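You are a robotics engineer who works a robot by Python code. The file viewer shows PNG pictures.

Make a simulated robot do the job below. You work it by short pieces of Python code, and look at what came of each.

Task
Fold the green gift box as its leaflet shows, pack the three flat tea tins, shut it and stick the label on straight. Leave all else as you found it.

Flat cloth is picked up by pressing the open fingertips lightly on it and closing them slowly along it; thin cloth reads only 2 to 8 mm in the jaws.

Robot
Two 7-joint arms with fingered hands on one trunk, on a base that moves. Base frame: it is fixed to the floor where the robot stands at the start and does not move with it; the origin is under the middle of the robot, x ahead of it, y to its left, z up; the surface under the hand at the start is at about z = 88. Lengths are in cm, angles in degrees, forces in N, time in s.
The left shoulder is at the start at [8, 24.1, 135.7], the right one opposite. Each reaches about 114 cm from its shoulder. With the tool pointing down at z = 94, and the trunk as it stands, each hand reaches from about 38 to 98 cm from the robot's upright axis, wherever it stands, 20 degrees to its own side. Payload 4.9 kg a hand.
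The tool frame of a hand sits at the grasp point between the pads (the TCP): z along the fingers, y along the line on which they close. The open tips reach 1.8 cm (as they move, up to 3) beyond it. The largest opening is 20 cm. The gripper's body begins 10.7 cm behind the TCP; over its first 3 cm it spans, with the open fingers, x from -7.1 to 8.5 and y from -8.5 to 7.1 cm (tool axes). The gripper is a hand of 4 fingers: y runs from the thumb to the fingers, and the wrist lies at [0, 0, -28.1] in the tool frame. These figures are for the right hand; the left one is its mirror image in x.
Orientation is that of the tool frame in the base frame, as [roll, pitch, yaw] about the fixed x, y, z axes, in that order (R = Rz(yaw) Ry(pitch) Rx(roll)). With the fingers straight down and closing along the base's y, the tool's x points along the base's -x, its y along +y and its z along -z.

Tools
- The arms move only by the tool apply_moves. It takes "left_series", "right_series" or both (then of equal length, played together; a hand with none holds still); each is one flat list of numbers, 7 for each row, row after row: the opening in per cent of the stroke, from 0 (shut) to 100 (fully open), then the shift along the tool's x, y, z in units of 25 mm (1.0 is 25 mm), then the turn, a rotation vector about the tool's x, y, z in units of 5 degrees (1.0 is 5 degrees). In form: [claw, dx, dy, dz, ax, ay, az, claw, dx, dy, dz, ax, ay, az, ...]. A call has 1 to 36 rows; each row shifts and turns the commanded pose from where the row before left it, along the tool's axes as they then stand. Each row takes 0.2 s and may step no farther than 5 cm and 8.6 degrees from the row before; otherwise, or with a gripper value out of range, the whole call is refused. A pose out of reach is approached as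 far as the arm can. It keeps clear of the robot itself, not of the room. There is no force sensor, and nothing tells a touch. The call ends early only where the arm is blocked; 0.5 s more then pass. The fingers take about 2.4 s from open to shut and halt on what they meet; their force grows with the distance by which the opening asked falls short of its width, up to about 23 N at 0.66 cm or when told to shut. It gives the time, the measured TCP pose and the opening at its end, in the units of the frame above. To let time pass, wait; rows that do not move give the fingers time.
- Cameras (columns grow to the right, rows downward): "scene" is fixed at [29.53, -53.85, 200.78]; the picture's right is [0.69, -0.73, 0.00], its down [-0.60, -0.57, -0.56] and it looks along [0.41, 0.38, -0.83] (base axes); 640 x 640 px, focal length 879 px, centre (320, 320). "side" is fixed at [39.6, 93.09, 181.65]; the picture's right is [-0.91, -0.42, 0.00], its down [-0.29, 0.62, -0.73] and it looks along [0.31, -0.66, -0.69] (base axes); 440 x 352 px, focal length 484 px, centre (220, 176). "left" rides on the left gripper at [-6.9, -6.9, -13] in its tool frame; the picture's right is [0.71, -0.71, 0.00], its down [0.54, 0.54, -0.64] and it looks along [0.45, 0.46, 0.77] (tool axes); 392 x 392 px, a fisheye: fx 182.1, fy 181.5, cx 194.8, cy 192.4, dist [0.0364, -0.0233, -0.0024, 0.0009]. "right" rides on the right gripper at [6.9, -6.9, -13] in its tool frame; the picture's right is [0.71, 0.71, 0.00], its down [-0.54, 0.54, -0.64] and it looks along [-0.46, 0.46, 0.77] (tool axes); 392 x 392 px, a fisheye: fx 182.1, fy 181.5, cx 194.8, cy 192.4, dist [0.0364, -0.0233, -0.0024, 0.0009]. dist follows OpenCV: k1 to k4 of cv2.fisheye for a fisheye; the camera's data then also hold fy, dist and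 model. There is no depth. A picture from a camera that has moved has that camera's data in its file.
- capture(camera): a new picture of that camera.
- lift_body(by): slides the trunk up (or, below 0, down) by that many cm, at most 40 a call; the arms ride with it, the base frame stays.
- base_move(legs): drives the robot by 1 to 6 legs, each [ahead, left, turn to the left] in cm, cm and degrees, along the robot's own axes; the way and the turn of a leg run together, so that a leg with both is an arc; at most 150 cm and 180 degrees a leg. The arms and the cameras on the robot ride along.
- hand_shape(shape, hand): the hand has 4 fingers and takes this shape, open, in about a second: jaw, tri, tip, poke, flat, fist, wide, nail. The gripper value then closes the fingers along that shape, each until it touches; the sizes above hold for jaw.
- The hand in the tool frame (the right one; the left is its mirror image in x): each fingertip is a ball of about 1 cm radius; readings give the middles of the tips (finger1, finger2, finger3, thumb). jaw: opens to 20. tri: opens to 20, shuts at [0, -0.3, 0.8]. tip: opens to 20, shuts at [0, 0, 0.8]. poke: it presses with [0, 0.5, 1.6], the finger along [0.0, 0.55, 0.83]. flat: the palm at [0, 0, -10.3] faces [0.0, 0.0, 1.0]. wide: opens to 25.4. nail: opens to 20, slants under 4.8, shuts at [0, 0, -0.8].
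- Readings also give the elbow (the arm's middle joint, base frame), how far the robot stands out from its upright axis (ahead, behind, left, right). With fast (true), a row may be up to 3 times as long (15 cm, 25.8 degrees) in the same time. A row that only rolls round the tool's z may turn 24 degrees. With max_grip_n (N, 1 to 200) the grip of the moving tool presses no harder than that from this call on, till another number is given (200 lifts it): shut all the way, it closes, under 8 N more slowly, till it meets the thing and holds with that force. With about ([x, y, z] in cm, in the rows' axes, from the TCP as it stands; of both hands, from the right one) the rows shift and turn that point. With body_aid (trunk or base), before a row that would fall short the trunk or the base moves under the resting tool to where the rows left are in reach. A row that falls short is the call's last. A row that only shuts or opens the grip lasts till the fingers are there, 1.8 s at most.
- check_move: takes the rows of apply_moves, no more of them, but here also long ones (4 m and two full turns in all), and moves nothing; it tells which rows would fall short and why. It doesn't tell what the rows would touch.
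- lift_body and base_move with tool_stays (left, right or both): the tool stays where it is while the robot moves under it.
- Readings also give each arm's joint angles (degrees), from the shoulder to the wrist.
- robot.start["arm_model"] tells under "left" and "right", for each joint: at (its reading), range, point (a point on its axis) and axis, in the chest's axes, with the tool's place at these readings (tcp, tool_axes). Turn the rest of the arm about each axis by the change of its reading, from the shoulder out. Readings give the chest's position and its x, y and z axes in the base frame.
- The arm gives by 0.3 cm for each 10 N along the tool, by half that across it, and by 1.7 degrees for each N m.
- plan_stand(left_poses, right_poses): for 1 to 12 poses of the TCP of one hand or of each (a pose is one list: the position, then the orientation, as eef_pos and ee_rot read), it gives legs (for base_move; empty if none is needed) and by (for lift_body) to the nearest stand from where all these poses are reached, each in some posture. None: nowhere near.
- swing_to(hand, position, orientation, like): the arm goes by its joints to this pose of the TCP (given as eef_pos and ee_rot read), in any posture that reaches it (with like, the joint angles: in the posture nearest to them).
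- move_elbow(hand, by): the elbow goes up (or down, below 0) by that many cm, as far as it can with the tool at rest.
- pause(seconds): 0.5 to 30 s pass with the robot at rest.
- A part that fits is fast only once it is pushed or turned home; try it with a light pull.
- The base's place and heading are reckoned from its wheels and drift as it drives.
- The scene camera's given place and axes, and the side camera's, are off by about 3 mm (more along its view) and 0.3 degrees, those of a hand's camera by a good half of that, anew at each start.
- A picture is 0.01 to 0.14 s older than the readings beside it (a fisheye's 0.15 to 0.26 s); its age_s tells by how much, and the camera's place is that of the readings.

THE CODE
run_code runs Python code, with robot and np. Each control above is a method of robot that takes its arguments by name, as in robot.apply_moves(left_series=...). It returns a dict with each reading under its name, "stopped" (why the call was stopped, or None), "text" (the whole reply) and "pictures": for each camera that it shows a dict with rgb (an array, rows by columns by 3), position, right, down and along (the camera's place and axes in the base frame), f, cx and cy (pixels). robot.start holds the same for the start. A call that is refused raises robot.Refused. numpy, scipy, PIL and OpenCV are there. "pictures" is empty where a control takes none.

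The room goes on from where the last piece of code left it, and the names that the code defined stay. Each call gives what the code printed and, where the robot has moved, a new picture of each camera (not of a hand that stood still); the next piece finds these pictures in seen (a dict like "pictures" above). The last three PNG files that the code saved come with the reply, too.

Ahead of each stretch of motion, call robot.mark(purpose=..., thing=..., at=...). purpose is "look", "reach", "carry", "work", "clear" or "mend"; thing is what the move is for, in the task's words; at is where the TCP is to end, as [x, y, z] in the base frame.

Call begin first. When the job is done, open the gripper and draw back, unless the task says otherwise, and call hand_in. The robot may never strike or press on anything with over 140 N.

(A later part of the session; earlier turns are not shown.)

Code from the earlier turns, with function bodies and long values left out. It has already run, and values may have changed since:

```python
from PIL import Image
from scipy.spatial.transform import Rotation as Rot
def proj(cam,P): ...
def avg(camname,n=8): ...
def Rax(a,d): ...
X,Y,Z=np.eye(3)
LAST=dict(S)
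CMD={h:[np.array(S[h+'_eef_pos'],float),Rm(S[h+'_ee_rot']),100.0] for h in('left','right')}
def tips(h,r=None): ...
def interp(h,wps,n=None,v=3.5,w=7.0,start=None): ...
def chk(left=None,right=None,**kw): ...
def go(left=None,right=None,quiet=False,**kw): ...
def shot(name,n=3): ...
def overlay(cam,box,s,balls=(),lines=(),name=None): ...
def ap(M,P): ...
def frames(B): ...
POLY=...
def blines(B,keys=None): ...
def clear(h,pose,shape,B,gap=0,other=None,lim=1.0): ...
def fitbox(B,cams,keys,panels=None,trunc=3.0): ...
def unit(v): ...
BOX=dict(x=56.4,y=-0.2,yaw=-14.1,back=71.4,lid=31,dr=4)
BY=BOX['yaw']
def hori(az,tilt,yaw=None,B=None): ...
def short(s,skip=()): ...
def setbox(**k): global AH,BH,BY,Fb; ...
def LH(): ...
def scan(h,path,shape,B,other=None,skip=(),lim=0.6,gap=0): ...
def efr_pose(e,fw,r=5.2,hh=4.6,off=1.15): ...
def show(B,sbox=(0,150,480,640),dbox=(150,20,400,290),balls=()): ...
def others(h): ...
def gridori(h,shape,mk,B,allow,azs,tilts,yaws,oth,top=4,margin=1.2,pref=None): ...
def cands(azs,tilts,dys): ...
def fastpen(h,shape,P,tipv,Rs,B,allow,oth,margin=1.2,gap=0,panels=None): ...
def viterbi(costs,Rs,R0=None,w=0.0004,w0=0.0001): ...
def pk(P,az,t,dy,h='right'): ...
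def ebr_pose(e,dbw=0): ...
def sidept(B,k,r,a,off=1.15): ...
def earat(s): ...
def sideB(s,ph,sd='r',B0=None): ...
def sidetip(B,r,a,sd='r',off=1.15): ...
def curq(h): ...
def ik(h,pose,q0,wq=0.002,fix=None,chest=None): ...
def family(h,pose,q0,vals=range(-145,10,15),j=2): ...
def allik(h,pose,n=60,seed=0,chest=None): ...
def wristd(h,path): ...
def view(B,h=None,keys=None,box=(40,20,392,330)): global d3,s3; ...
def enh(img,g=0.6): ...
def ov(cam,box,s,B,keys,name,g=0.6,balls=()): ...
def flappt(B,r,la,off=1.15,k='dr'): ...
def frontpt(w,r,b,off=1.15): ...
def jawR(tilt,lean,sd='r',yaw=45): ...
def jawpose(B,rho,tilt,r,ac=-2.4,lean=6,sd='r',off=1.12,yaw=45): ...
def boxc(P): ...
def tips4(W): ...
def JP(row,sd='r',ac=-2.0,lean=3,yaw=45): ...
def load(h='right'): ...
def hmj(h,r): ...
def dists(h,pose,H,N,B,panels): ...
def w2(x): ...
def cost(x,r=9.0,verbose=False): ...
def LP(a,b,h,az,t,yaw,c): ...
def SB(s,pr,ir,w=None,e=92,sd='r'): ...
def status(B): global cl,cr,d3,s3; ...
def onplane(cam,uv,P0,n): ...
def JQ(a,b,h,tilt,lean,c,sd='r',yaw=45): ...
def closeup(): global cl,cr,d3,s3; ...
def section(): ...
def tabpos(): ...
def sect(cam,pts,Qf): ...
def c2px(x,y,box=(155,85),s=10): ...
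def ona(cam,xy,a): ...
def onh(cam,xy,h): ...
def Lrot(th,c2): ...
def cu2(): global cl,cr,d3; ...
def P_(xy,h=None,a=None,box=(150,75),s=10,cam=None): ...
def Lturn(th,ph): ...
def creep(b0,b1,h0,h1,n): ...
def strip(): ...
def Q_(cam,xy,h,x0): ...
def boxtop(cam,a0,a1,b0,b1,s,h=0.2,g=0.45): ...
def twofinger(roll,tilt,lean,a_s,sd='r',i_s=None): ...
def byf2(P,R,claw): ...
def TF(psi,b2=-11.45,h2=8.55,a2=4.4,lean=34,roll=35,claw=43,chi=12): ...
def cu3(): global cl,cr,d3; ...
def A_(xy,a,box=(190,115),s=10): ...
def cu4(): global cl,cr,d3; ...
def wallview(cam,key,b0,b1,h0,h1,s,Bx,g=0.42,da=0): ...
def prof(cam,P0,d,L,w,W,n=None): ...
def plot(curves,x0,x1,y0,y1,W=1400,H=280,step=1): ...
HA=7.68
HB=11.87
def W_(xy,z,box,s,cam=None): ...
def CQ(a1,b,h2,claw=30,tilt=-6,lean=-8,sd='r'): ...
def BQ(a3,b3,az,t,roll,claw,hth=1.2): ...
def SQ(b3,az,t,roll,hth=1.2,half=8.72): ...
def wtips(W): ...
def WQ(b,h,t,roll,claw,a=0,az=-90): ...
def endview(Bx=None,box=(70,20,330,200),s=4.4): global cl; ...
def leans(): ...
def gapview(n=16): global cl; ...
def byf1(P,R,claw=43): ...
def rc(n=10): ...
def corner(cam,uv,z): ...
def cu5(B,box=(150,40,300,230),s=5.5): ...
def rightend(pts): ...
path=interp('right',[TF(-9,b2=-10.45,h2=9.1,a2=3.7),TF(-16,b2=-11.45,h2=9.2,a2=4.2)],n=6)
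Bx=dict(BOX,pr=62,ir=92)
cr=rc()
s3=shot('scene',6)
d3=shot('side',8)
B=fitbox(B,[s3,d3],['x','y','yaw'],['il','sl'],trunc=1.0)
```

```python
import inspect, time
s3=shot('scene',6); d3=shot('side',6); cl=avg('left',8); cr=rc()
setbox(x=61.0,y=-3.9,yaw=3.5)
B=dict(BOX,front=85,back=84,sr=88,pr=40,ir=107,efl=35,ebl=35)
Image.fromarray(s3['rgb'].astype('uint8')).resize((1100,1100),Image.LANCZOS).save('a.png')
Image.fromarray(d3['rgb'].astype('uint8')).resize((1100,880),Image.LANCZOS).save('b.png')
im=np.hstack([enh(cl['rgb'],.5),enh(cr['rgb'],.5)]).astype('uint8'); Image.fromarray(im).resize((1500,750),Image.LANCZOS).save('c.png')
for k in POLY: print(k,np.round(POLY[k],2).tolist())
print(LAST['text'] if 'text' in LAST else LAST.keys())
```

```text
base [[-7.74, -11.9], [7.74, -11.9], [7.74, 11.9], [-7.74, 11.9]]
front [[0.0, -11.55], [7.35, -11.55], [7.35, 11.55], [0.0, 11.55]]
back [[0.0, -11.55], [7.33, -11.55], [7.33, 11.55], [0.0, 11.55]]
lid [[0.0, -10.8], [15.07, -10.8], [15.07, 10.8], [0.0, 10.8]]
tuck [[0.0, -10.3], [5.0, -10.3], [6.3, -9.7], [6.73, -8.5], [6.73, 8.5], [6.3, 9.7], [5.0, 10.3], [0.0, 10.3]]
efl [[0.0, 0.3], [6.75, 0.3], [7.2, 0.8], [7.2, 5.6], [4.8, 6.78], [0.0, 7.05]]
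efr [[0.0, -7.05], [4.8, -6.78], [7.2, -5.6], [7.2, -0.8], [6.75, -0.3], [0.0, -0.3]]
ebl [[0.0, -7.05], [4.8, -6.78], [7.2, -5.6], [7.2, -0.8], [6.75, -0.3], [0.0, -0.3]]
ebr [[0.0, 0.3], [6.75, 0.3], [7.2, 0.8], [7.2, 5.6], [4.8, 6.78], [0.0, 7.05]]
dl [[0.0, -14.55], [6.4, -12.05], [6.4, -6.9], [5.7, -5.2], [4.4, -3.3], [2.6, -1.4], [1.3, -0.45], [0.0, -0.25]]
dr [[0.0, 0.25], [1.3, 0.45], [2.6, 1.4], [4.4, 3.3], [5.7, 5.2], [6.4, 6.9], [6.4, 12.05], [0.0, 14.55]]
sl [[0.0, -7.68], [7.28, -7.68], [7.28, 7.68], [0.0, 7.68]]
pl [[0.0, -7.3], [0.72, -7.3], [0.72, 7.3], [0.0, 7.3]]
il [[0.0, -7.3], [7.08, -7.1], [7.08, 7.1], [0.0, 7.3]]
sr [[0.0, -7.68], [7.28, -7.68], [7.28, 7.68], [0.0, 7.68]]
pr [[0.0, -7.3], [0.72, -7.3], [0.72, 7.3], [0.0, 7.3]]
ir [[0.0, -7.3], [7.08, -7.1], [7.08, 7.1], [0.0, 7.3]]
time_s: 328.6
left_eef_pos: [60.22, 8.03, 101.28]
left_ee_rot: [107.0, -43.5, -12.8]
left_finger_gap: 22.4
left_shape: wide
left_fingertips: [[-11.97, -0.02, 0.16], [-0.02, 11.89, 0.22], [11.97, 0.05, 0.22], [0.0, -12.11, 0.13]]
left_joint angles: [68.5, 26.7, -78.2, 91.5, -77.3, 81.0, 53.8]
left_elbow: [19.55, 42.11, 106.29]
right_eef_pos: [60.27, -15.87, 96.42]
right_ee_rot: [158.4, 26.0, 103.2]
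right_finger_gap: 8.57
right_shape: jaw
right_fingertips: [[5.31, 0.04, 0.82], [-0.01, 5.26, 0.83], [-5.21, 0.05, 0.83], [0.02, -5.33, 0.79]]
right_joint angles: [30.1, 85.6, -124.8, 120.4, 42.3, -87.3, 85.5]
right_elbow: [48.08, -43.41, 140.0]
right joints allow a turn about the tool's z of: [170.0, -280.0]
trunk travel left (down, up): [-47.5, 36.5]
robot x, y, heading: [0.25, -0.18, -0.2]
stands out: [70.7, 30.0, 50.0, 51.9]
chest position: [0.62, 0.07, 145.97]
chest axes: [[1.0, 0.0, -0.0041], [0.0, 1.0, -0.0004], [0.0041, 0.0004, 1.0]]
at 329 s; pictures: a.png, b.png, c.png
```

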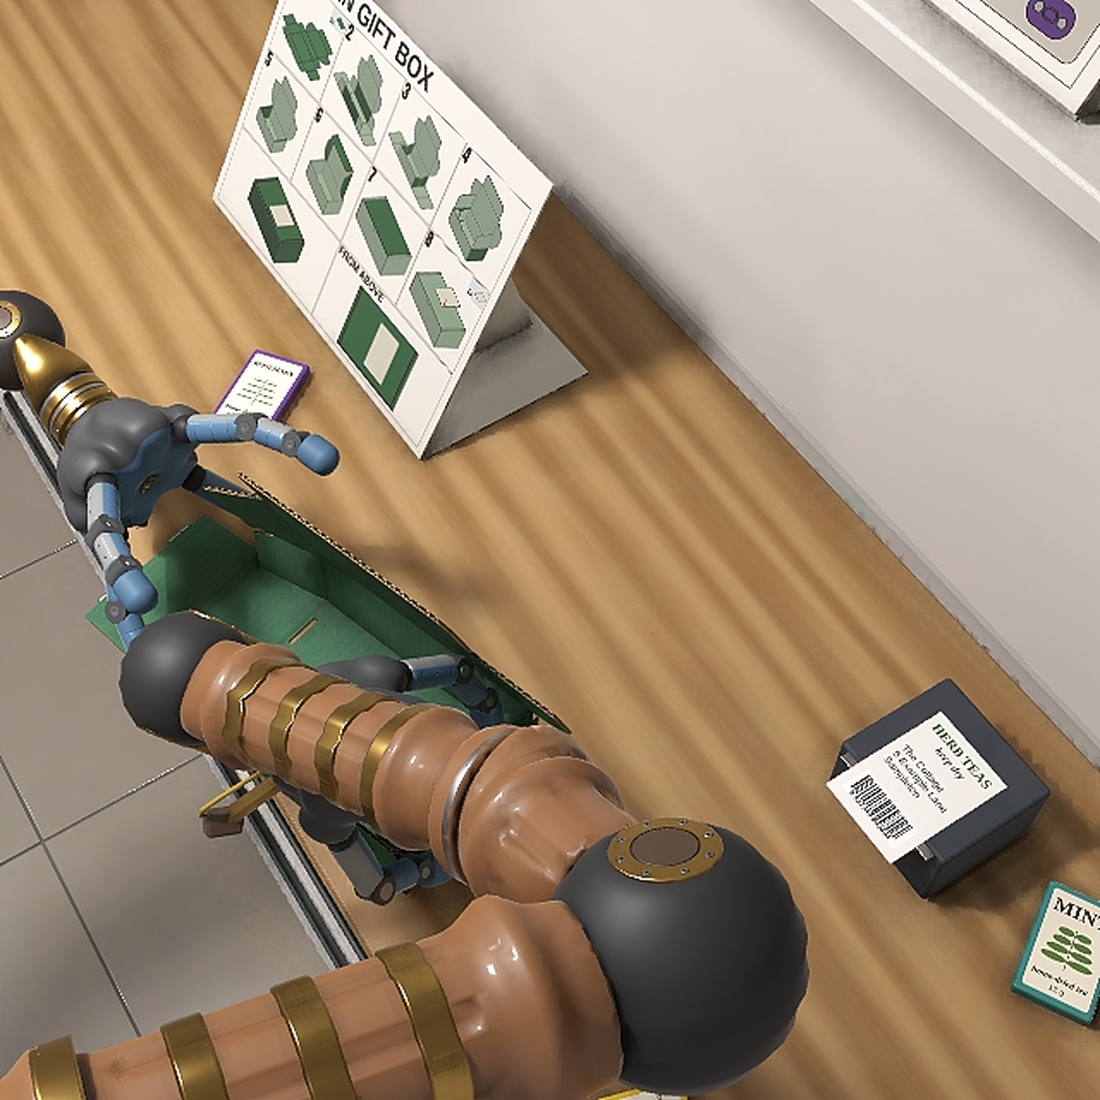

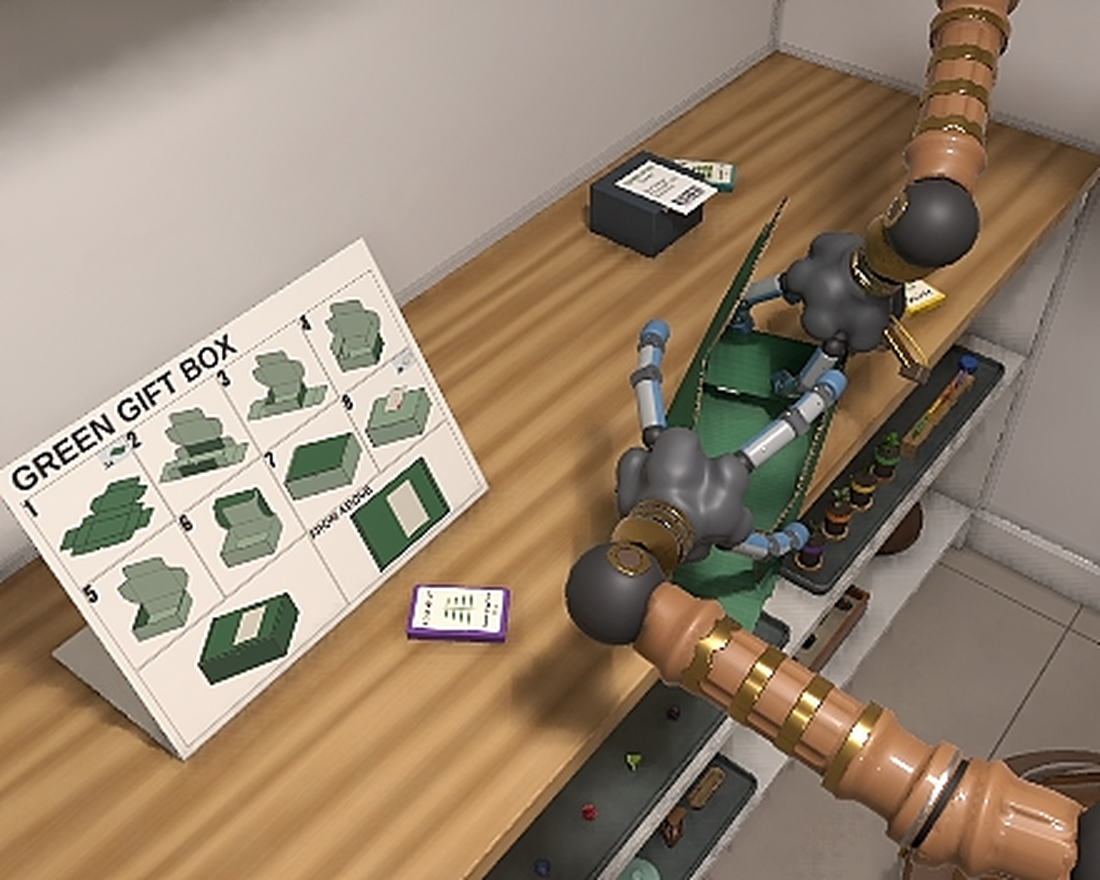

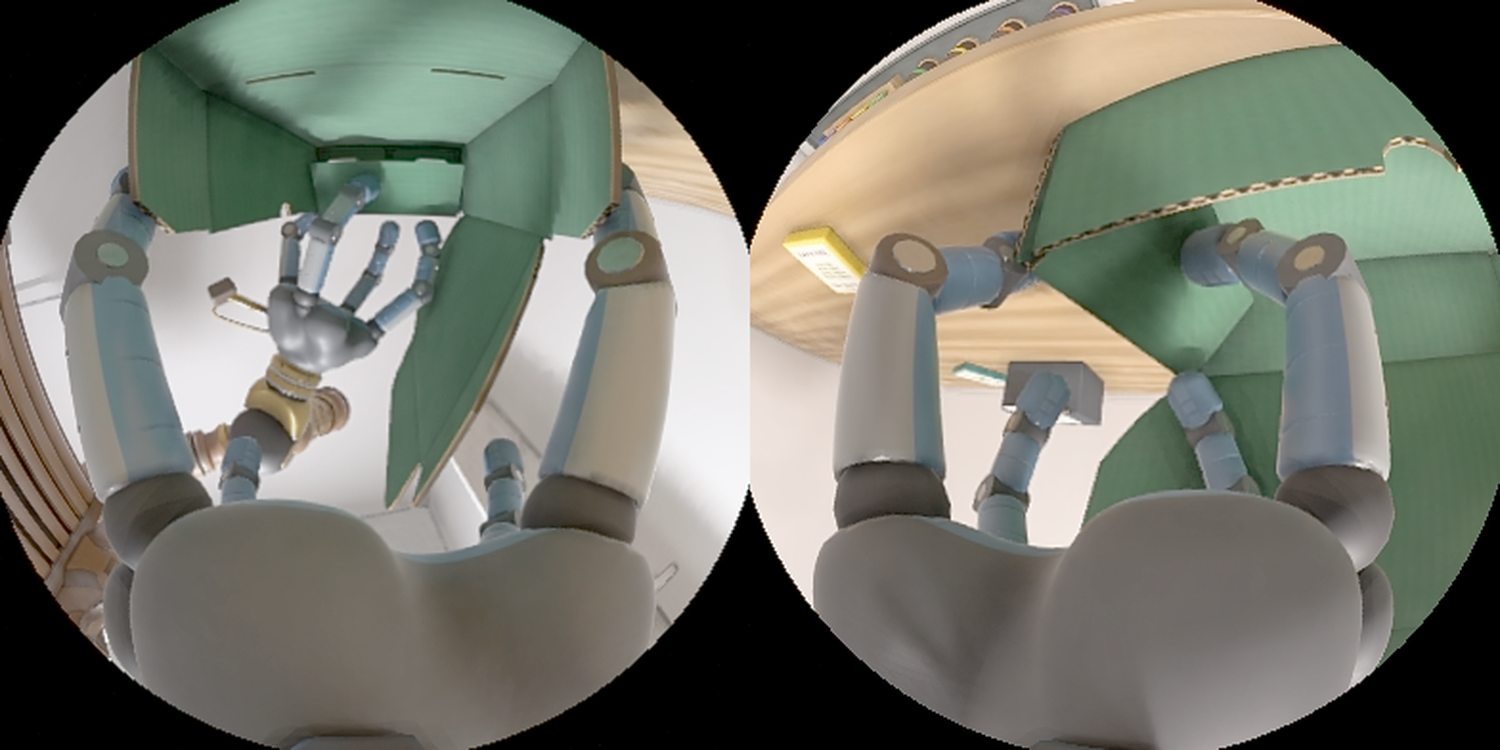

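```python
B=dict(BOX,front=88,back=88,sr=88,pr=40,ir=107,efl=22,ebl=22)
cl=avg('left',12); cr=rc()
B=fitbox(B,[cl,s3,cr],['x','y','yaw','front','back','efl','ebl'],panels=['front','back','efl','ebl','base','sr'])
print(B)
endview(B,box=(50,0,340,200),s=4.2); cu5(B,box=(120,20,392,230),s=4.2)
overlay(s3,(30,250,350,550),3.4,lines=blines(B),name='b.png')
print(tips('right'),tips('left'))
```

```text
{'x': 61.34, 'y': -4.06, 'yaw': 2.49, 'back': 83.52, 'lid': 22, 'dr': 4, 'front': 87.75, 'efr': 90, 'ebr': 90, 'sr': 88, 'pr': 40, 'ir': 107, 'dl': 17.86, 'efl': 11.29, 'ebl': 19.9}
[[ 59.59 -11.47  93.42]
 [ 65.21 -14.2   97.47]
 [ 61.76 -20.67  98.03]
 [ 55.99 -18.07  93.99]] [[ 51.76   9.8   92.99]
 [ 51.8    6.16 109.47]
 [ 68.65   5.88 109.51]
 [ 68.78   9.59  92.85]]
at 329 s; pictures: a.png, c.png, b.png
```

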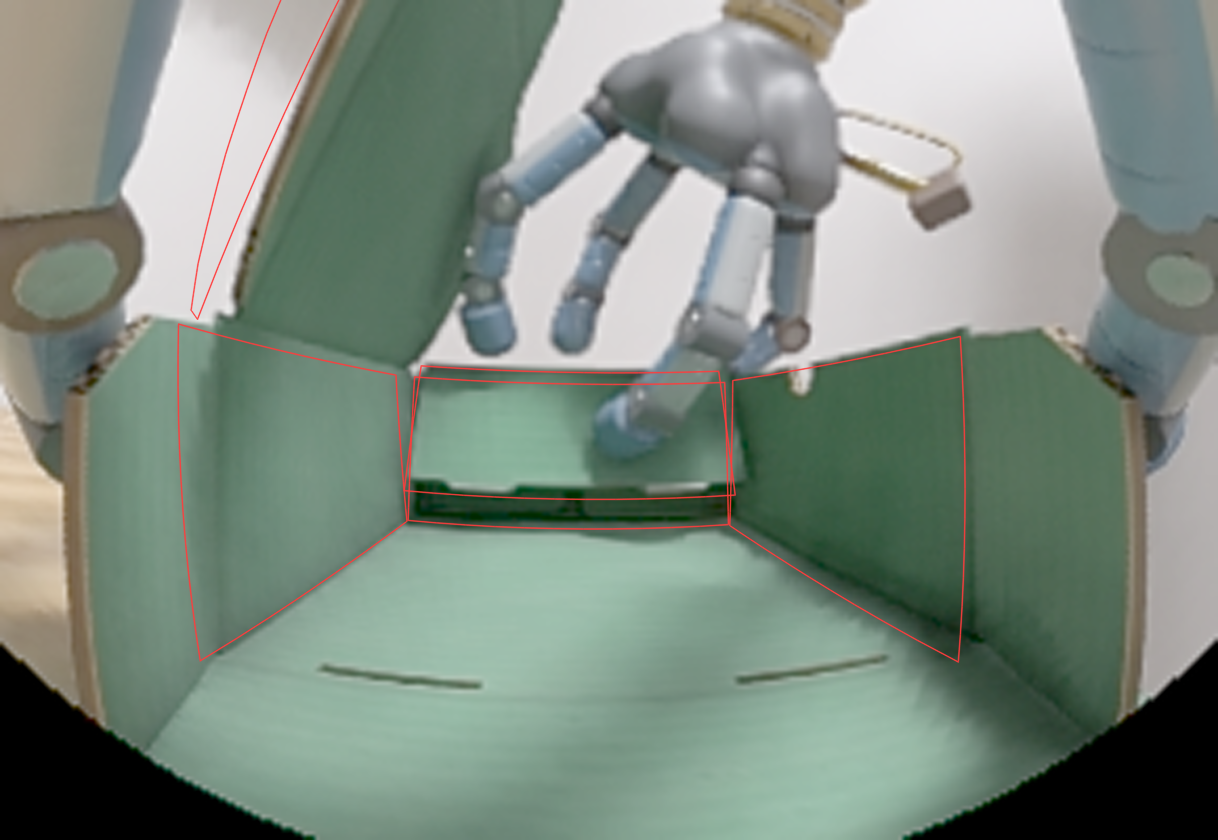

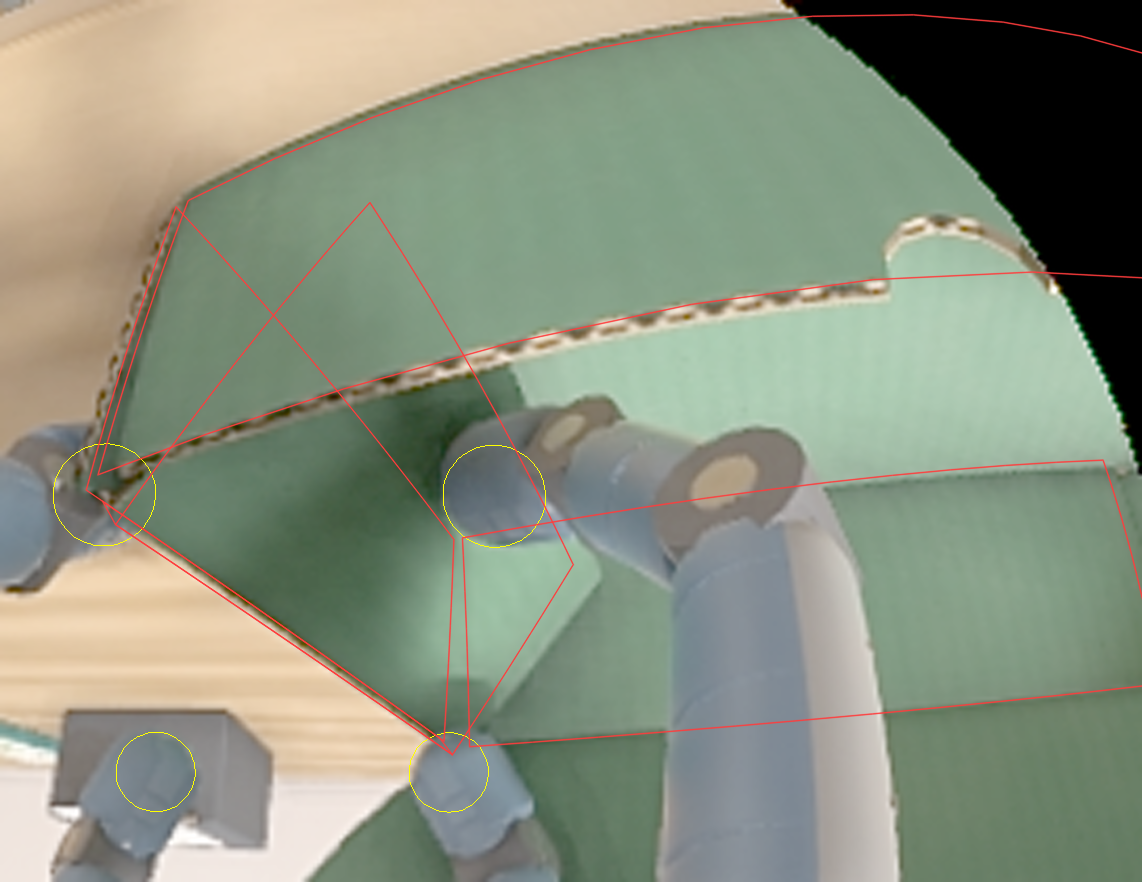

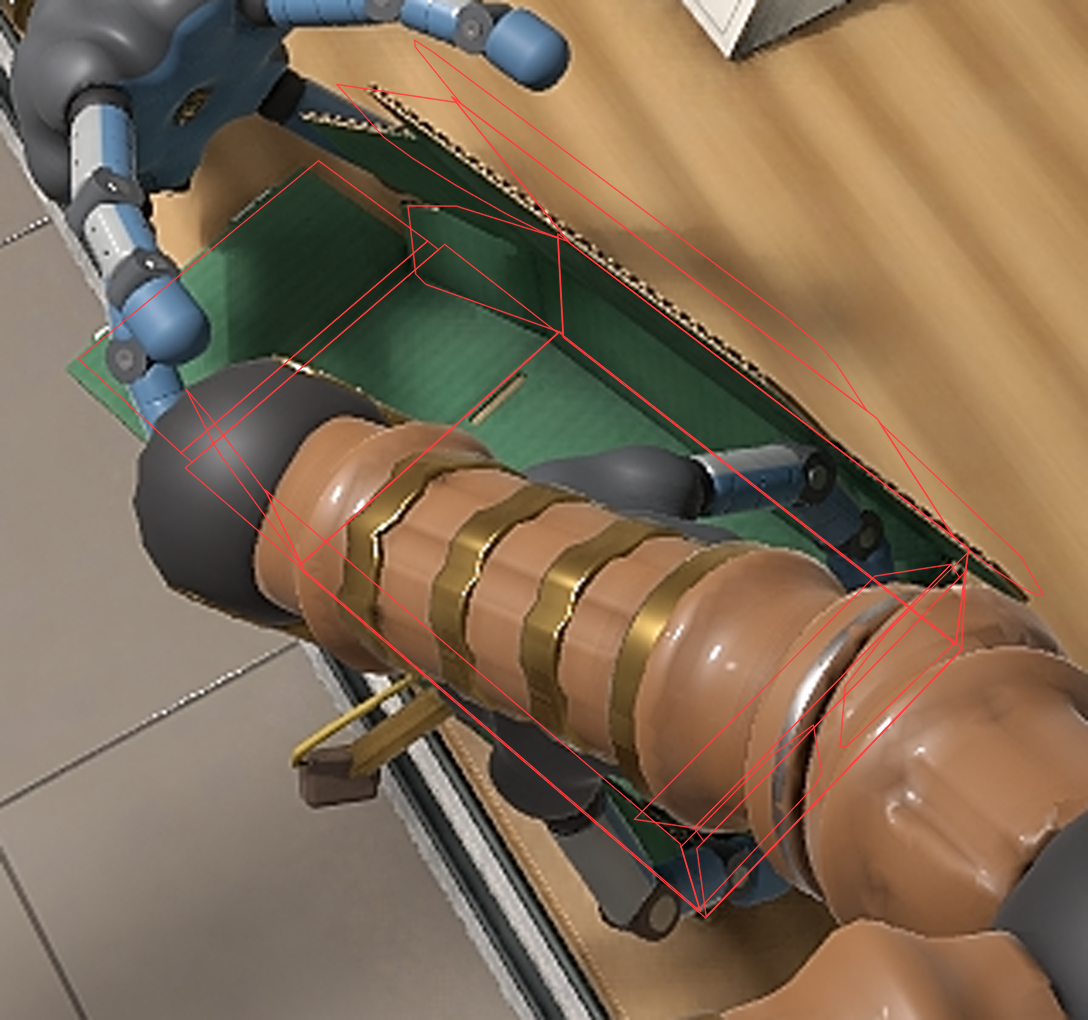

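```python
from scipy.optimize import least_squares
def fl(X,Y,box=(50,0,340,200),s=4.2):
    W=int((box[2]-box[0])*s); H=int((box[3]-box[1])*s); return np.array([box[0]+(W-X)/s-.5,box[1]+(H-Y)/s-.5])
def nf(X,Y,box,s): return np.array([box[0]+X/s-.5,box[1]+Y/s-.5])
Fm=frames(B)
for k in('front','back','sr','ir'): print(k,[boxc(ap(Fm[k],[*p,0])).round(1).tolist() for p in POLY[k]])
def ptfit(B,keys,obs):
    def res(x):
        Bb=dict(B); Bb.update(dict(zip(keys,x))); F=frames(Bb)
        return np.concatenate([proj(c,np.array([ap(F[k],p)]))[0]-uv for c,k,p,uv in obs])
    r=least_squares(res,[B.get(k,0) for k in keys],loss='soft_l1'); Bb=dict(B); Bb.update({k:round(float(v),2) for k,v in zip(keys,r.x)})
    print({k:Bb[k] for k in keys},res(r.x).round(1).reshape(-1,2).tolist()); return Bb
```

```text
front [[-7.1, 11.5, 0.0], [-7.4, 11.5, 7.3], [-7.8, -11.6, 7.3], [-7.6, -11.6, 0.0]]
back [[7.8, -11.9, 0.0], [8.6, -11.9, 7.3], [9.0, 11.2, 7.3], [8.2, 11.2, 0.0]]
sr [[-7.6, -11.9, 0.0], [-7.6, -12.2, 7.3], [7.8, -12.4, 7.3], [7.8, -12.2, 0.0]]
ir [[-7.2, -11.7, 7.8], [-6.9, -7.7, 2.0], [7.3, -7.9, 2.0], [7.4, -12.0, 7.8]]
at 329 s; pictures: none, as the robot has not moved
```

```python
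bx=(120,20,392,230)
obs=[(cl,'back',[7.33,11.55,0],fl(218,315)),(cl,'back',[0,11.55,0],fl(215,660)),(cl,'front',[7.35,-11.55,0],fl(970,329)),(cl,'front',[0,-11.55,0],fl(978,642)),
(cl,'back',[0,-11.55,0],fl(405,520)),(cl,'front',[0,11.55,0],fl(731,525)),
(cr,'front',[0,11.55,0],nf(186,198,bx,4.2)),(cr,'front',[7.35,11.55,0],nf(108,488,bx,4.2))]
B=ptfit(dict(B,back=88),['x','y','yaw','front','back'],obs)
B.update(efl=15,ebl=18)
endview(B,box=(50,0,340,200),s=4.2); cu5(B,box=(120,20,392,230),s=4.2)
overlay(s3,(30,250,350,550),3.4,lines=blines(B),name='b.png')
```

```text
{'x': 61.09, 'y': -3.95, 'yaw': 3.71, 'front': 89.89, 'back': 87.92} [[0.1, -3.0], [-0.5, -2.5], [0.5, -1.7], [0.1, -3.5], [-0.3, -0.6], [0.2, -0.2], [0.1, 0.7], [0.0, -0.9]]
at 329 s; pictures: a.png, c.png, b.png
```

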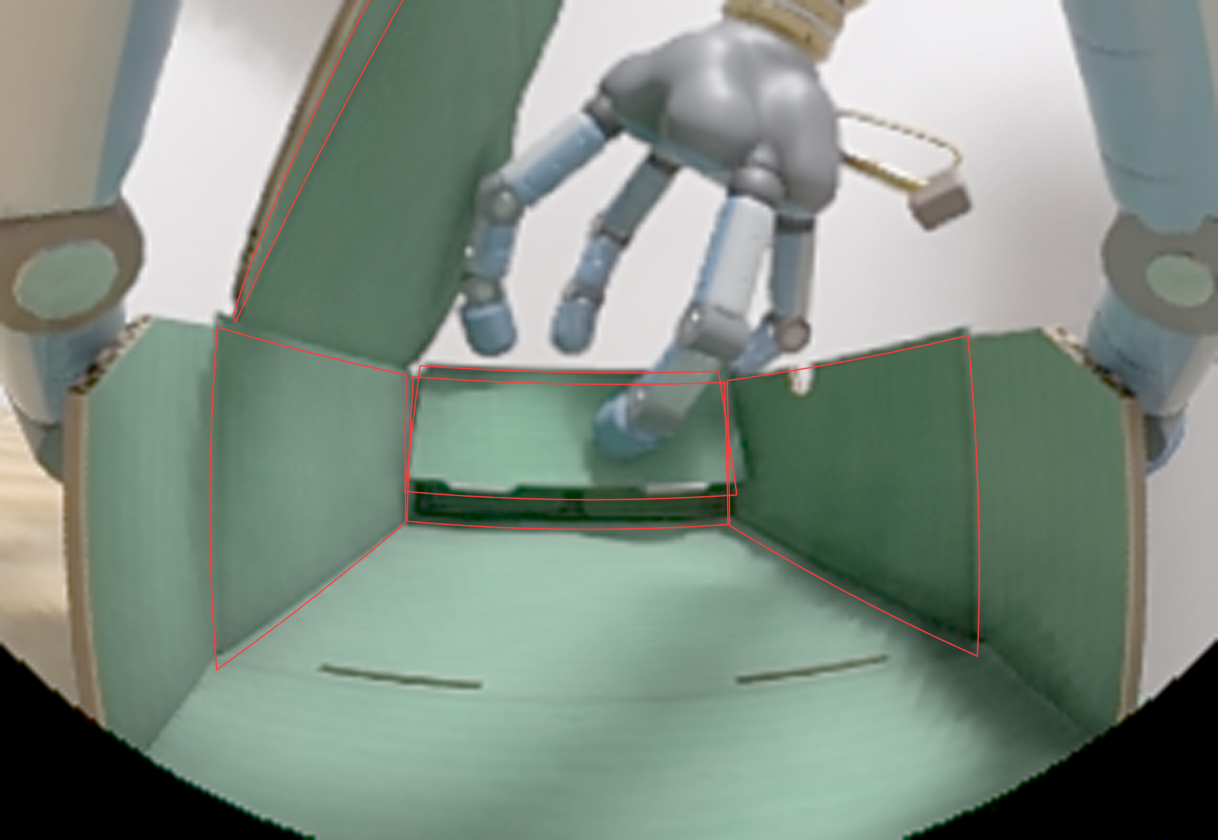

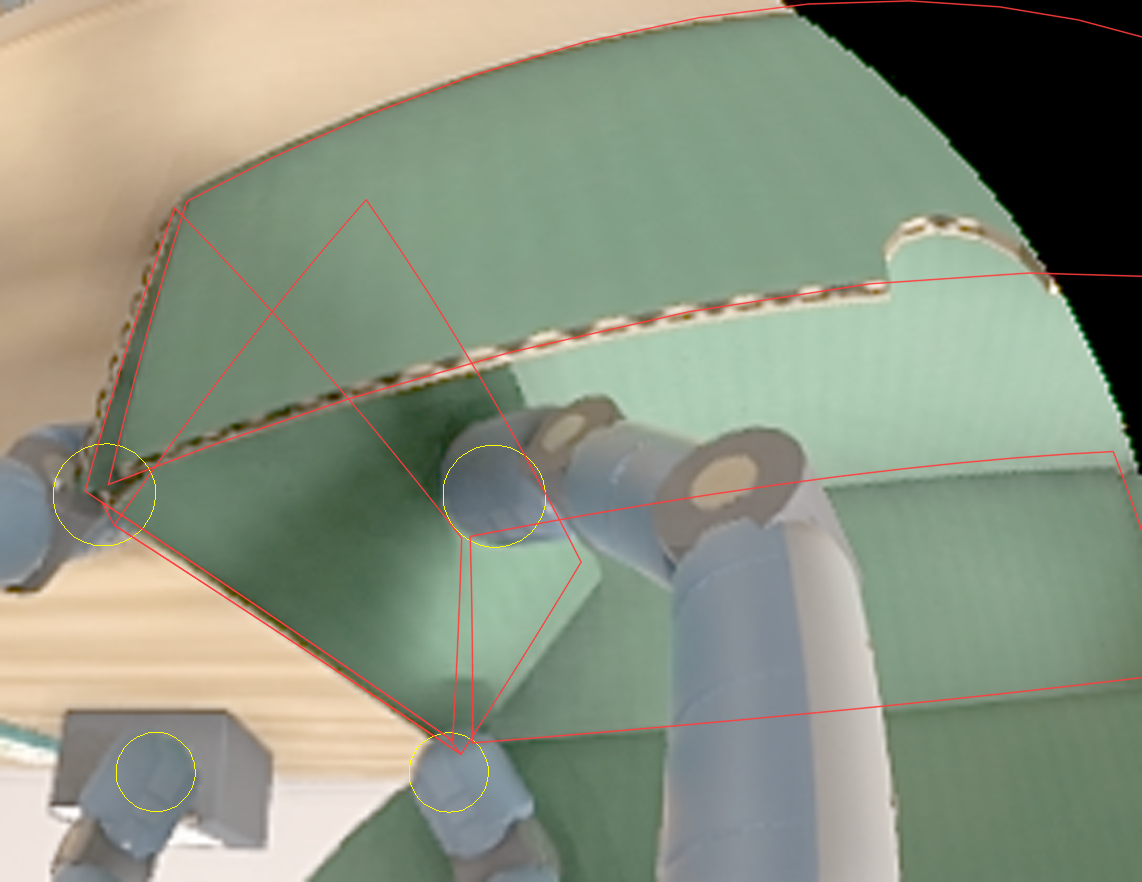

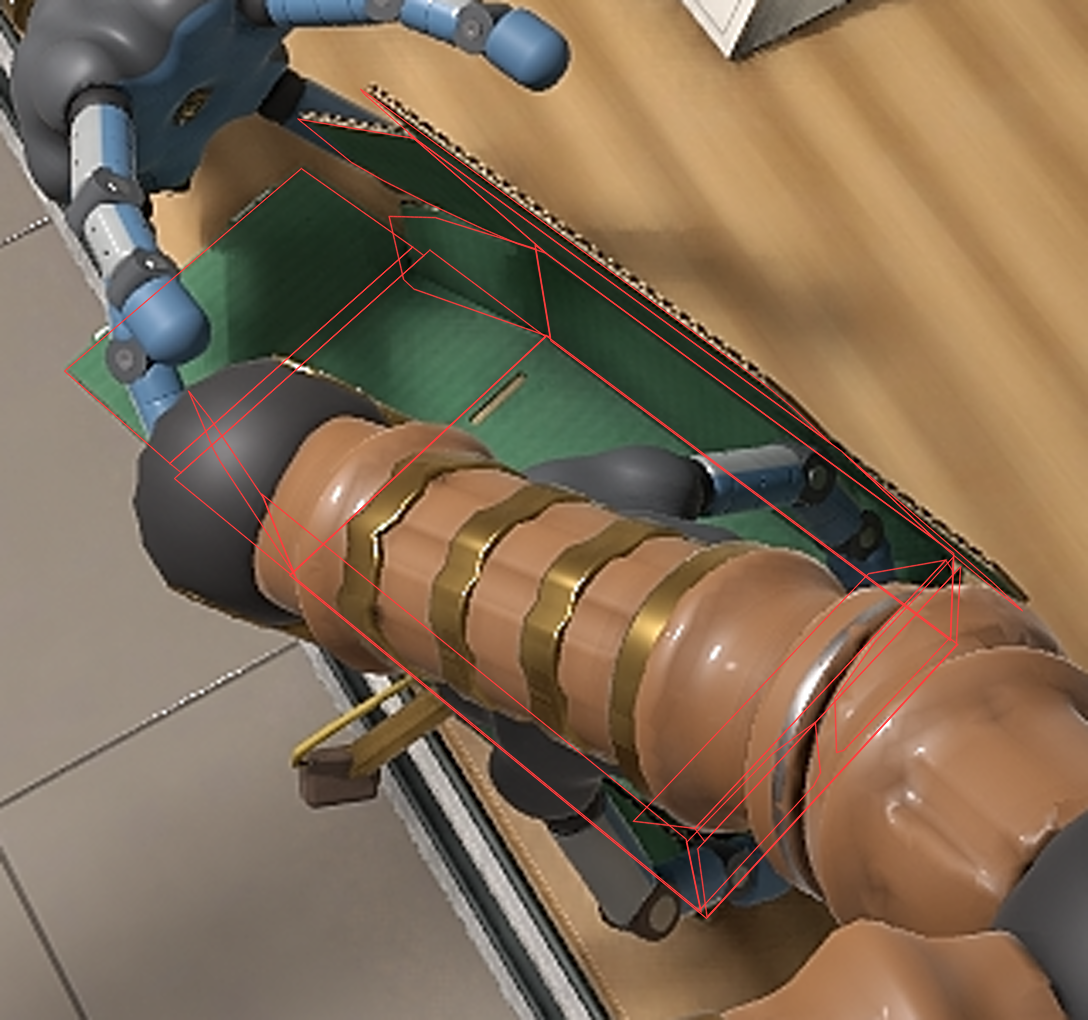

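```python
setbox(x=61.09,y=-3.95,yaw=3.7); B.update(x=61.09,y=-3.95,yaw=3.7)
print(boxc(tips('left')).round(2),boxc(tips('right')).round(2))
print(boxc(wtips(CMD['left'])).round(2),CMD['left'][2])
Bo=dict(B,front=84,back=83,efl=10,ebl=10)
for b in(10.4,10,9.5,9,8.5):
  for t,h in((78,4.5),(84,4.5),(84,3.8)):
    for c,Bx in((100,Bo),(86,dict(B,front=91,back=91))):
        W=WQ(b,h,t,-45,c,0,az=-90+BY); print(b,t,h,c,boxc(wtips(W)).round(1)[[0,3]].tolist(),short(clear('left',W,'wide',Bx,gap=c*0.254,lim=0.5),()))
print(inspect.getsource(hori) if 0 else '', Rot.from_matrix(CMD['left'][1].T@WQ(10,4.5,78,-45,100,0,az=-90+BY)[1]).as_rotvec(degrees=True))
```

```text
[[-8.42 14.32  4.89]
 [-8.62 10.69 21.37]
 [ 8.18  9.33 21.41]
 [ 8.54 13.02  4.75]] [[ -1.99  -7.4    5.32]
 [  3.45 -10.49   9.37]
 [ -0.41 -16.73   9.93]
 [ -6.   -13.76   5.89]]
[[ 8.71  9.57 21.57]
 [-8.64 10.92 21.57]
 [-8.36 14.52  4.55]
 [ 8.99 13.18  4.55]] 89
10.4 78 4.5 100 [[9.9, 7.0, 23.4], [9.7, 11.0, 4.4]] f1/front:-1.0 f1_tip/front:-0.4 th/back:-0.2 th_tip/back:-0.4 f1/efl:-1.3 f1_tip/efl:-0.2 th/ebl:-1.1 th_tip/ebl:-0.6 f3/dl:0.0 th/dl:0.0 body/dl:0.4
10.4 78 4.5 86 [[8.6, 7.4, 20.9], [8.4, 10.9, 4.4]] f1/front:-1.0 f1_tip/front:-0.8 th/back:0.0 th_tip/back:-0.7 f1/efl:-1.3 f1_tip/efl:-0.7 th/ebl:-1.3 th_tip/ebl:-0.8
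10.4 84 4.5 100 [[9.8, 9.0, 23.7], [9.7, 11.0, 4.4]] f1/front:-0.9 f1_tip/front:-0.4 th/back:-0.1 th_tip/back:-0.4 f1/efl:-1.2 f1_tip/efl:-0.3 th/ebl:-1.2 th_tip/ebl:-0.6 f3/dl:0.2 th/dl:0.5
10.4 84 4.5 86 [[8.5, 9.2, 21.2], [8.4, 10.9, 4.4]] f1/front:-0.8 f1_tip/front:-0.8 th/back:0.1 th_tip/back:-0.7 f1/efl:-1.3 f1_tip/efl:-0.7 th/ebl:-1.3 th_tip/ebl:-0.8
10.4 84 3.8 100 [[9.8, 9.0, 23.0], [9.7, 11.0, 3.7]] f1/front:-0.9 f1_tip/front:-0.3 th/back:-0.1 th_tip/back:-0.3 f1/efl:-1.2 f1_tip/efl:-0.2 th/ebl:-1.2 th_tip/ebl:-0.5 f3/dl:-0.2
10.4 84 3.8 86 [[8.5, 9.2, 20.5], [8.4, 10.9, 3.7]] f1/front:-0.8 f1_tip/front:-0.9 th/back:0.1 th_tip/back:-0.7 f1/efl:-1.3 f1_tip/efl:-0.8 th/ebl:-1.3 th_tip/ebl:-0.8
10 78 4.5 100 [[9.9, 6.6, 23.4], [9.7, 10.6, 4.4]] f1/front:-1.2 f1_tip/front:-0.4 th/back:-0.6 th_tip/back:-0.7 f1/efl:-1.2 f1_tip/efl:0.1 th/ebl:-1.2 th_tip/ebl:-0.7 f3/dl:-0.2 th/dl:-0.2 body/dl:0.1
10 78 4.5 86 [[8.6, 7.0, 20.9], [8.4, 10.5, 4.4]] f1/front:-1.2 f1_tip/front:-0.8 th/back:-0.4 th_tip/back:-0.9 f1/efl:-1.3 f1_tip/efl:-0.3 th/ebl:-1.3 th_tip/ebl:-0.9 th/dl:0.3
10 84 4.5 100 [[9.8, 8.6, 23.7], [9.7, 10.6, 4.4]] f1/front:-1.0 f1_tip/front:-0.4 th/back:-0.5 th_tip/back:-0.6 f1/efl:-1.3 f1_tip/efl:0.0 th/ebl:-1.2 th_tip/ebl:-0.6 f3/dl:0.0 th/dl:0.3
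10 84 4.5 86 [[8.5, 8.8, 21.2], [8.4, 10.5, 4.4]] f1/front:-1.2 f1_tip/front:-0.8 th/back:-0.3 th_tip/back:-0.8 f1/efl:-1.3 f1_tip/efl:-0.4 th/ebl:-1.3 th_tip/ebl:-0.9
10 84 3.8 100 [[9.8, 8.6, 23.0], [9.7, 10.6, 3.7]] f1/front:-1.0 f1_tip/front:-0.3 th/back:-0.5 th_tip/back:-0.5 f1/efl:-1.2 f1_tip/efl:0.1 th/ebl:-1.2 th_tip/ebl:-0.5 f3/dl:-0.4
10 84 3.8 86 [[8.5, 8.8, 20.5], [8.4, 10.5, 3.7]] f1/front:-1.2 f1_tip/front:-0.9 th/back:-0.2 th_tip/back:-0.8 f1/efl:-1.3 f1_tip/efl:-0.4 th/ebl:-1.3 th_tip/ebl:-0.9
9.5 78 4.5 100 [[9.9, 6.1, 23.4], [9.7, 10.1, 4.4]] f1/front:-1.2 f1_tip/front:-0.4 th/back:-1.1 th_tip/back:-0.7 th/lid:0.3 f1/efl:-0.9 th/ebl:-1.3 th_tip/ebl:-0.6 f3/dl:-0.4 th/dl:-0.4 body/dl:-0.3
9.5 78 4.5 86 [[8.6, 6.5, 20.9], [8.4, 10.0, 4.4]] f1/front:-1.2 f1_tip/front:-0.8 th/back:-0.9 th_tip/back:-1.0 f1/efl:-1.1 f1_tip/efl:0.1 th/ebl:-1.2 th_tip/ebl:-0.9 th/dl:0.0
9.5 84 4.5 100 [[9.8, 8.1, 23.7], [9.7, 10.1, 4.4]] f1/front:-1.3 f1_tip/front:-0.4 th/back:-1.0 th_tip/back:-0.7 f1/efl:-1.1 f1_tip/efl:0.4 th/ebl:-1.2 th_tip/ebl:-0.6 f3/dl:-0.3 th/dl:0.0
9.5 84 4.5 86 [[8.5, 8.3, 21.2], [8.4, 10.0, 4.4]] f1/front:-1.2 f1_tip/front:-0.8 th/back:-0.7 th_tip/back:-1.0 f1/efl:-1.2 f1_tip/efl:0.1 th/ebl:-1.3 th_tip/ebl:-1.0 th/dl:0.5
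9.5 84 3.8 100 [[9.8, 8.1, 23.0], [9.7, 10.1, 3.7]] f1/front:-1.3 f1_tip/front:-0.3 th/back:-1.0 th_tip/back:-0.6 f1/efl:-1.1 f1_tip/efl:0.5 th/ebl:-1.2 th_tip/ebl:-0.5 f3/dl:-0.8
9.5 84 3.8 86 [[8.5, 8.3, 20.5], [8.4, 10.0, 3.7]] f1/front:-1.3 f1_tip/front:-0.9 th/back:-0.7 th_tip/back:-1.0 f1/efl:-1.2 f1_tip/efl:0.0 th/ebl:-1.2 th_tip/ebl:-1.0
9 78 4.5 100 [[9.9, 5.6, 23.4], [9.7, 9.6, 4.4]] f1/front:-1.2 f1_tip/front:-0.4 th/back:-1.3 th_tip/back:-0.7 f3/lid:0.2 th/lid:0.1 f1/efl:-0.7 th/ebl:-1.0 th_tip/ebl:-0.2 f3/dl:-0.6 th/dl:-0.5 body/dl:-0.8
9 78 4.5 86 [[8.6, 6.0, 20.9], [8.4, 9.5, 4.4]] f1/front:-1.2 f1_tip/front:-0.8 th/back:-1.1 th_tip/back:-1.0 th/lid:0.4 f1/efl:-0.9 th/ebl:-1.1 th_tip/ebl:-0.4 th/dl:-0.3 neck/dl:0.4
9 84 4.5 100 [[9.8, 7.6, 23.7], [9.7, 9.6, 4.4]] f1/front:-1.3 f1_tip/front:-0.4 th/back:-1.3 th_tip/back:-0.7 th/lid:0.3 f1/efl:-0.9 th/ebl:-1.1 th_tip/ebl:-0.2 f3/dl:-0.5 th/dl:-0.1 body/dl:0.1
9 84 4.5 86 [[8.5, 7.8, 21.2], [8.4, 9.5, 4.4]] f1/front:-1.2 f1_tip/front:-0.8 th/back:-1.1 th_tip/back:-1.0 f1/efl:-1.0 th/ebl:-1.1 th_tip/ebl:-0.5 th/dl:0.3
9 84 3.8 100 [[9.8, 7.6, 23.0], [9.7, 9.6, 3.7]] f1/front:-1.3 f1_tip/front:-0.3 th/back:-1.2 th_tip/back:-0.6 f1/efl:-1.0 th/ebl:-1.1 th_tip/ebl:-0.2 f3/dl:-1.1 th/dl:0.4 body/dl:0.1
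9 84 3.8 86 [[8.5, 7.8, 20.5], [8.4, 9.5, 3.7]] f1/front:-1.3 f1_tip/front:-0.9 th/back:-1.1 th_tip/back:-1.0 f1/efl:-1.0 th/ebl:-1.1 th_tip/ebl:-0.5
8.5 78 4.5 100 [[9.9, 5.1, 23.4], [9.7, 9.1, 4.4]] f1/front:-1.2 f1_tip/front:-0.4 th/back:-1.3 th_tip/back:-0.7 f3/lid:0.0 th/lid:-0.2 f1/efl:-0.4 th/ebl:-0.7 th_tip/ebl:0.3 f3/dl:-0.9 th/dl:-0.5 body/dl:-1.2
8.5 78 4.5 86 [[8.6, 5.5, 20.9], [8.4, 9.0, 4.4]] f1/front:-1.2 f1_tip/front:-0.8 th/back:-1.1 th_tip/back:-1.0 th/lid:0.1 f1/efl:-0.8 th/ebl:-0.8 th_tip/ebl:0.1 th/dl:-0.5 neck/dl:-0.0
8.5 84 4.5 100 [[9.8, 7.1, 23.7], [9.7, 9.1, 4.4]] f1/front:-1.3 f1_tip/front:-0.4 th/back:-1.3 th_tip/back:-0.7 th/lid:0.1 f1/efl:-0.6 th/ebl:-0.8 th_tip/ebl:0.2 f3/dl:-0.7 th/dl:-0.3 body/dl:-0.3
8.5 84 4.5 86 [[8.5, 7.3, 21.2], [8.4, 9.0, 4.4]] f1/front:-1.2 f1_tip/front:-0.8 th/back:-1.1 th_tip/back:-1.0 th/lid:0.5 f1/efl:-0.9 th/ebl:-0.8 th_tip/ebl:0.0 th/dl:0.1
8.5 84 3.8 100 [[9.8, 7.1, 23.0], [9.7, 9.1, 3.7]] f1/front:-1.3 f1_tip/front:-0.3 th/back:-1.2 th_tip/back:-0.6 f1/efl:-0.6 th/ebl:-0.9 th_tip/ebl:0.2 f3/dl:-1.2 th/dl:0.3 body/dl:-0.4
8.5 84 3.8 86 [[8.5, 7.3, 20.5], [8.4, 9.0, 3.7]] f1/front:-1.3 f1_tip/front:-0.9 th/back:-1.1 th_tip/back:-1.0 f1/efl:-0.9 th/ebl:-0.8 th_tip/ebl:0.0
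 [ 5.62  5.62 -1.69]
at 329 s; pictures: none, as the robot has not moved
```

```python
R1=interp('right',[TF(-24,-11.55,9.2,4.1),TF(-23,-11.5,8.35,4.2)],n=7)
Bq=dict(B,pr=45,ir=102,lid=24)
scan('right',R1,'jaw',Bq,gap=None,lim=0.3)
for P in(R1[-1],TF(-10,-11.4,8.3,4.3),TF(2,-11.2,8.2,4.3),TF(2,-11.1,7.4,4.3)):
    print(boxc(tips4(P)).round(2).tolist(),short(clear('right',P,'jaw',dict(Bq,pr=70,ir=110,back=90),gap=8.6,lim=0.4),()))
L1=interp('left',[WQ(12.0,4.5,80,-45,93,0.0,az=-90+BY-2),WQ(10.3,4.5,81,-45,93,0.0,az=-90+BY),WQ(10.3,4.5,81,-45,88,0.0,az=-90+BY)],n=9)
chk(right=R1); chk(left=L1)
print(short(clear('left',L1[-1],'wide',dict(B,front=91,back=91),gap=22,lim=0.5,other=('right',TF(2,-11.1,7.4,4.3),'jaw',8.6)),()))
```

```text
0 [ 60.6 -16.1  96.1] f2/lid:0.2 th/sr:-0.3 th_tip/sr:0.1 th/pr:-0.3 th_tip/pr:0.1 th/ir:0.1
1 [ 60.6 -16.1  96.1] th/front:0.2 f2/lid:0.1 th/efr:0.3 th/sr:-0.4 th_tip/sr:0.0 th/pr:-0.4 th_tip/pr:0.0 th/ir:-0.0
2 [ 60.7 -16.2  96.1] th/front:0.1 f2/lid:-0.0 th/efr:0.2 th/sr:-0.4 th_tip/sr:-0.1 f2_tip/pr:0.3 th/pr:-0.4 th_tip/pr:-0.0 f2_tip/ir:0.3 th/ir:-0.1
3 [ 60.7 -16.2  96.1] th/front:0.0 f2/lid:-0.2 th/efr:0.1 th/sr:-0.5 th_tip/sr:-0.1 f2_tip/pr:0.2 th/pr:-0.5 th_tip/pr:-0.1 f2_tip/ir:0.2 th/ir:-0.3
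4 [ 60.8 -16.3  96.1] th/front:-0.0 f2/lid:-0.3 th/efr:0.0 th/sr:-0.6 th_tip/sr:-0.2 f2_tip/pr:0.2 th/pr:-0.6 th_tip/pr:-0.2 f2_tip/ir:0.2 th/ir:-0.4
5 [ 60.8 -16.3  95.7] th/front:-0.2 f2/lid:-0.2 th/efr:-0.1 th/sr:-0.7 th_tip/sr:-0.2 f2_tip/pr:-0.2 th/pr:-0.7 th_tip/pr:0.1 f1_tip/ir:0.1 f2_tip/ir:-0.2 th/ir:-0.3
6 [ 60.9 -16.3  95.3] th/front:-0.3 f2/lid:-0.1 th/efr:-0.2 f2_tip/ebr:0.2 f2_tip/sr:0.1 th/sr:-0.8 th_tip/sr:-0.1 f2_tip/pr:-0.6 th/pr:-0.8 f1_tip/ir:-0.2 f2_tip/ir:-0.6 th/ir:-0.2
[[-0.92, -7.91, 4.12], [4.2, -11.5, 8.25], [-0.39, -17.39, 8.83], [-5.52, -13.8, 4.7]] th/front:-0.3 f2/lid:-0.6 th/efr:-0.2 f2_tip/ebr:0.3 f2_tip/sr:0.1 th/sr:-0.8 th_tip/sr:-0.1 f2_tip/pr:-0.4 th/pr:-0.8 th_tip/pr:0.4 f2_tip/ir:-0.4 th/ir:-0.1
[[-1.5, -9.06, 4.07], [4.3, -11.4, 8.2], [1.15, -18.18, 8.78], [-4.65, -15.83, 4.65]] f2/lid:-0.1 f2_tip/ebr:0.2 f2_tip/sr:0.1 f2_tip/pr:-0.5 f2_tip/ir:-0.5
[[-1.86, -10.11, 3.97], [4.3, -11.2, 8.1], [2.63, -18.48, 8.68], [-3.53, -17.4, 4.55]] f1_tip/efr:0.3 f2_tip/ebr:0.2 f2_tip/sr:0.1 f2_tip/pr:-0.5 f1_tip/ir:0.1 f2_tip/ir:-0.5
[[-1.86, -10.01, 3.17], [4.3, -11.1, 7.3], [2.63, -18.38, 7.88], [-3.53, -17.3, 3.75]] f1/front:0.3 f1_tip/efr:0.4 f2_tip/ebr:-0.5 f2_tip/sr:-0.1 f2_tip/pr:-0.7 f1_tip/ir:0.2 f2_tip/ir:-0.8
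every row is in reach
right fingertips at the last pose, as now bent (base frame): [[60.6, -11.8, 92.5], [65.9, -15.1, 96.6], [61.7, -21.1, 97.1], [56.4, -18.0, 93.1]]
every row is in reach
left fingertips at the last pose, as now bent (base frame): [[51.9, 5.1, 92.7], [52.3, 2.5, 109.4], [69.1, 4.6, 109.4], [68.8, 7.4, 92.6]]
f1/front:-1.1 f1_tip/front:-0.8 th/back:-0.2 th_tip/back:-0.6 f1/efl:-1.3 f1_tip/efl:-0.5 th/ebl:-1.3 th_tip/ebl:-0.8
at 329 s; pictures: scene, side
```

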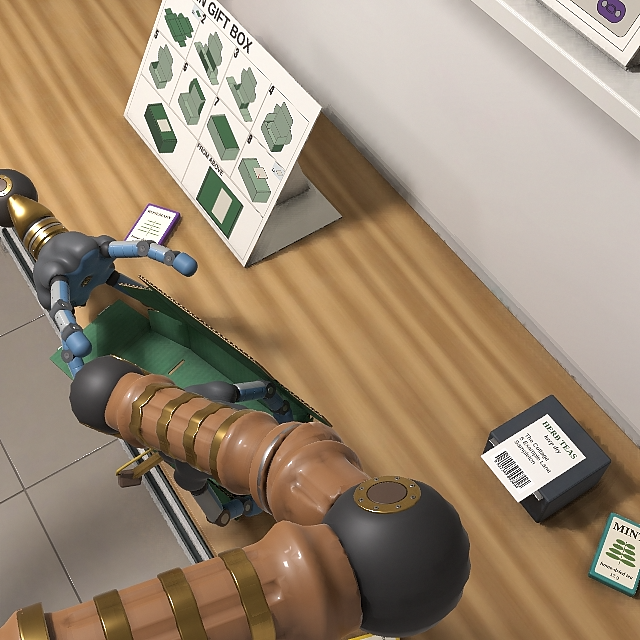

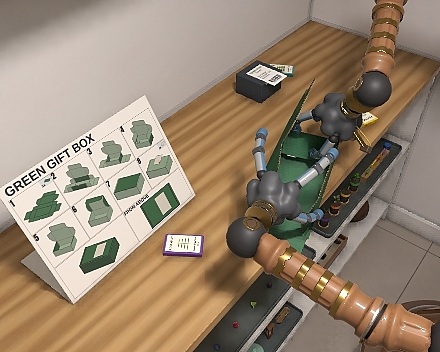

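```python
robot.mark(purpose='mend',thing='gift box front and back walls',at=L1[-1][0].round(1).tolist())
go(left=L1+[L1[-1]])
print(boxc(tips('left')).round(2),boxc(tips('right')).round(2))
cr=rc(); endview(B,box=(50,0,340,200),s=4.2); cu5(B,box=(120,20,392,230),s=4.2)
```

```text
t 331.0 stopped None
left wide p [ 60.68   5.3  101.04] err [0.1  0.15 0.01] rerr [ 0.75 -0.52  0.14] gap 19.67 q [76.9, 18.4, -82.7, 96.7, -83.9, 75.9, 55.8] elb [15.47, 37.79, 103.52]
   tips tool [[-11.49, 0.34, 0.42], [0.06, 9.81, 1.1], [9.77, 0.09, 1.03], [0.06, -11.89, 0.26]]
   tips base [[52.35, 5.12, 93.11], [54.07, 2.15, 107.66], [67.68, 4.02, 107.81], [68.99, 7.56, 92.84]]
[[-8.13  9.61  5.01]
 [-6.61  6.54 19.56]
 [ 7.09  7.53 19.71]
 [ 8.63 10.98  4.74]] [[ -2.07  -7.65   5.29]
 [  3.48 -10.58   9.42]
 [ -0.34 -16.85  10.03]
 [ -5.96 -14.06   5.83]]
at 331 s; pictures: scene, left, side, a.png, c.png
```

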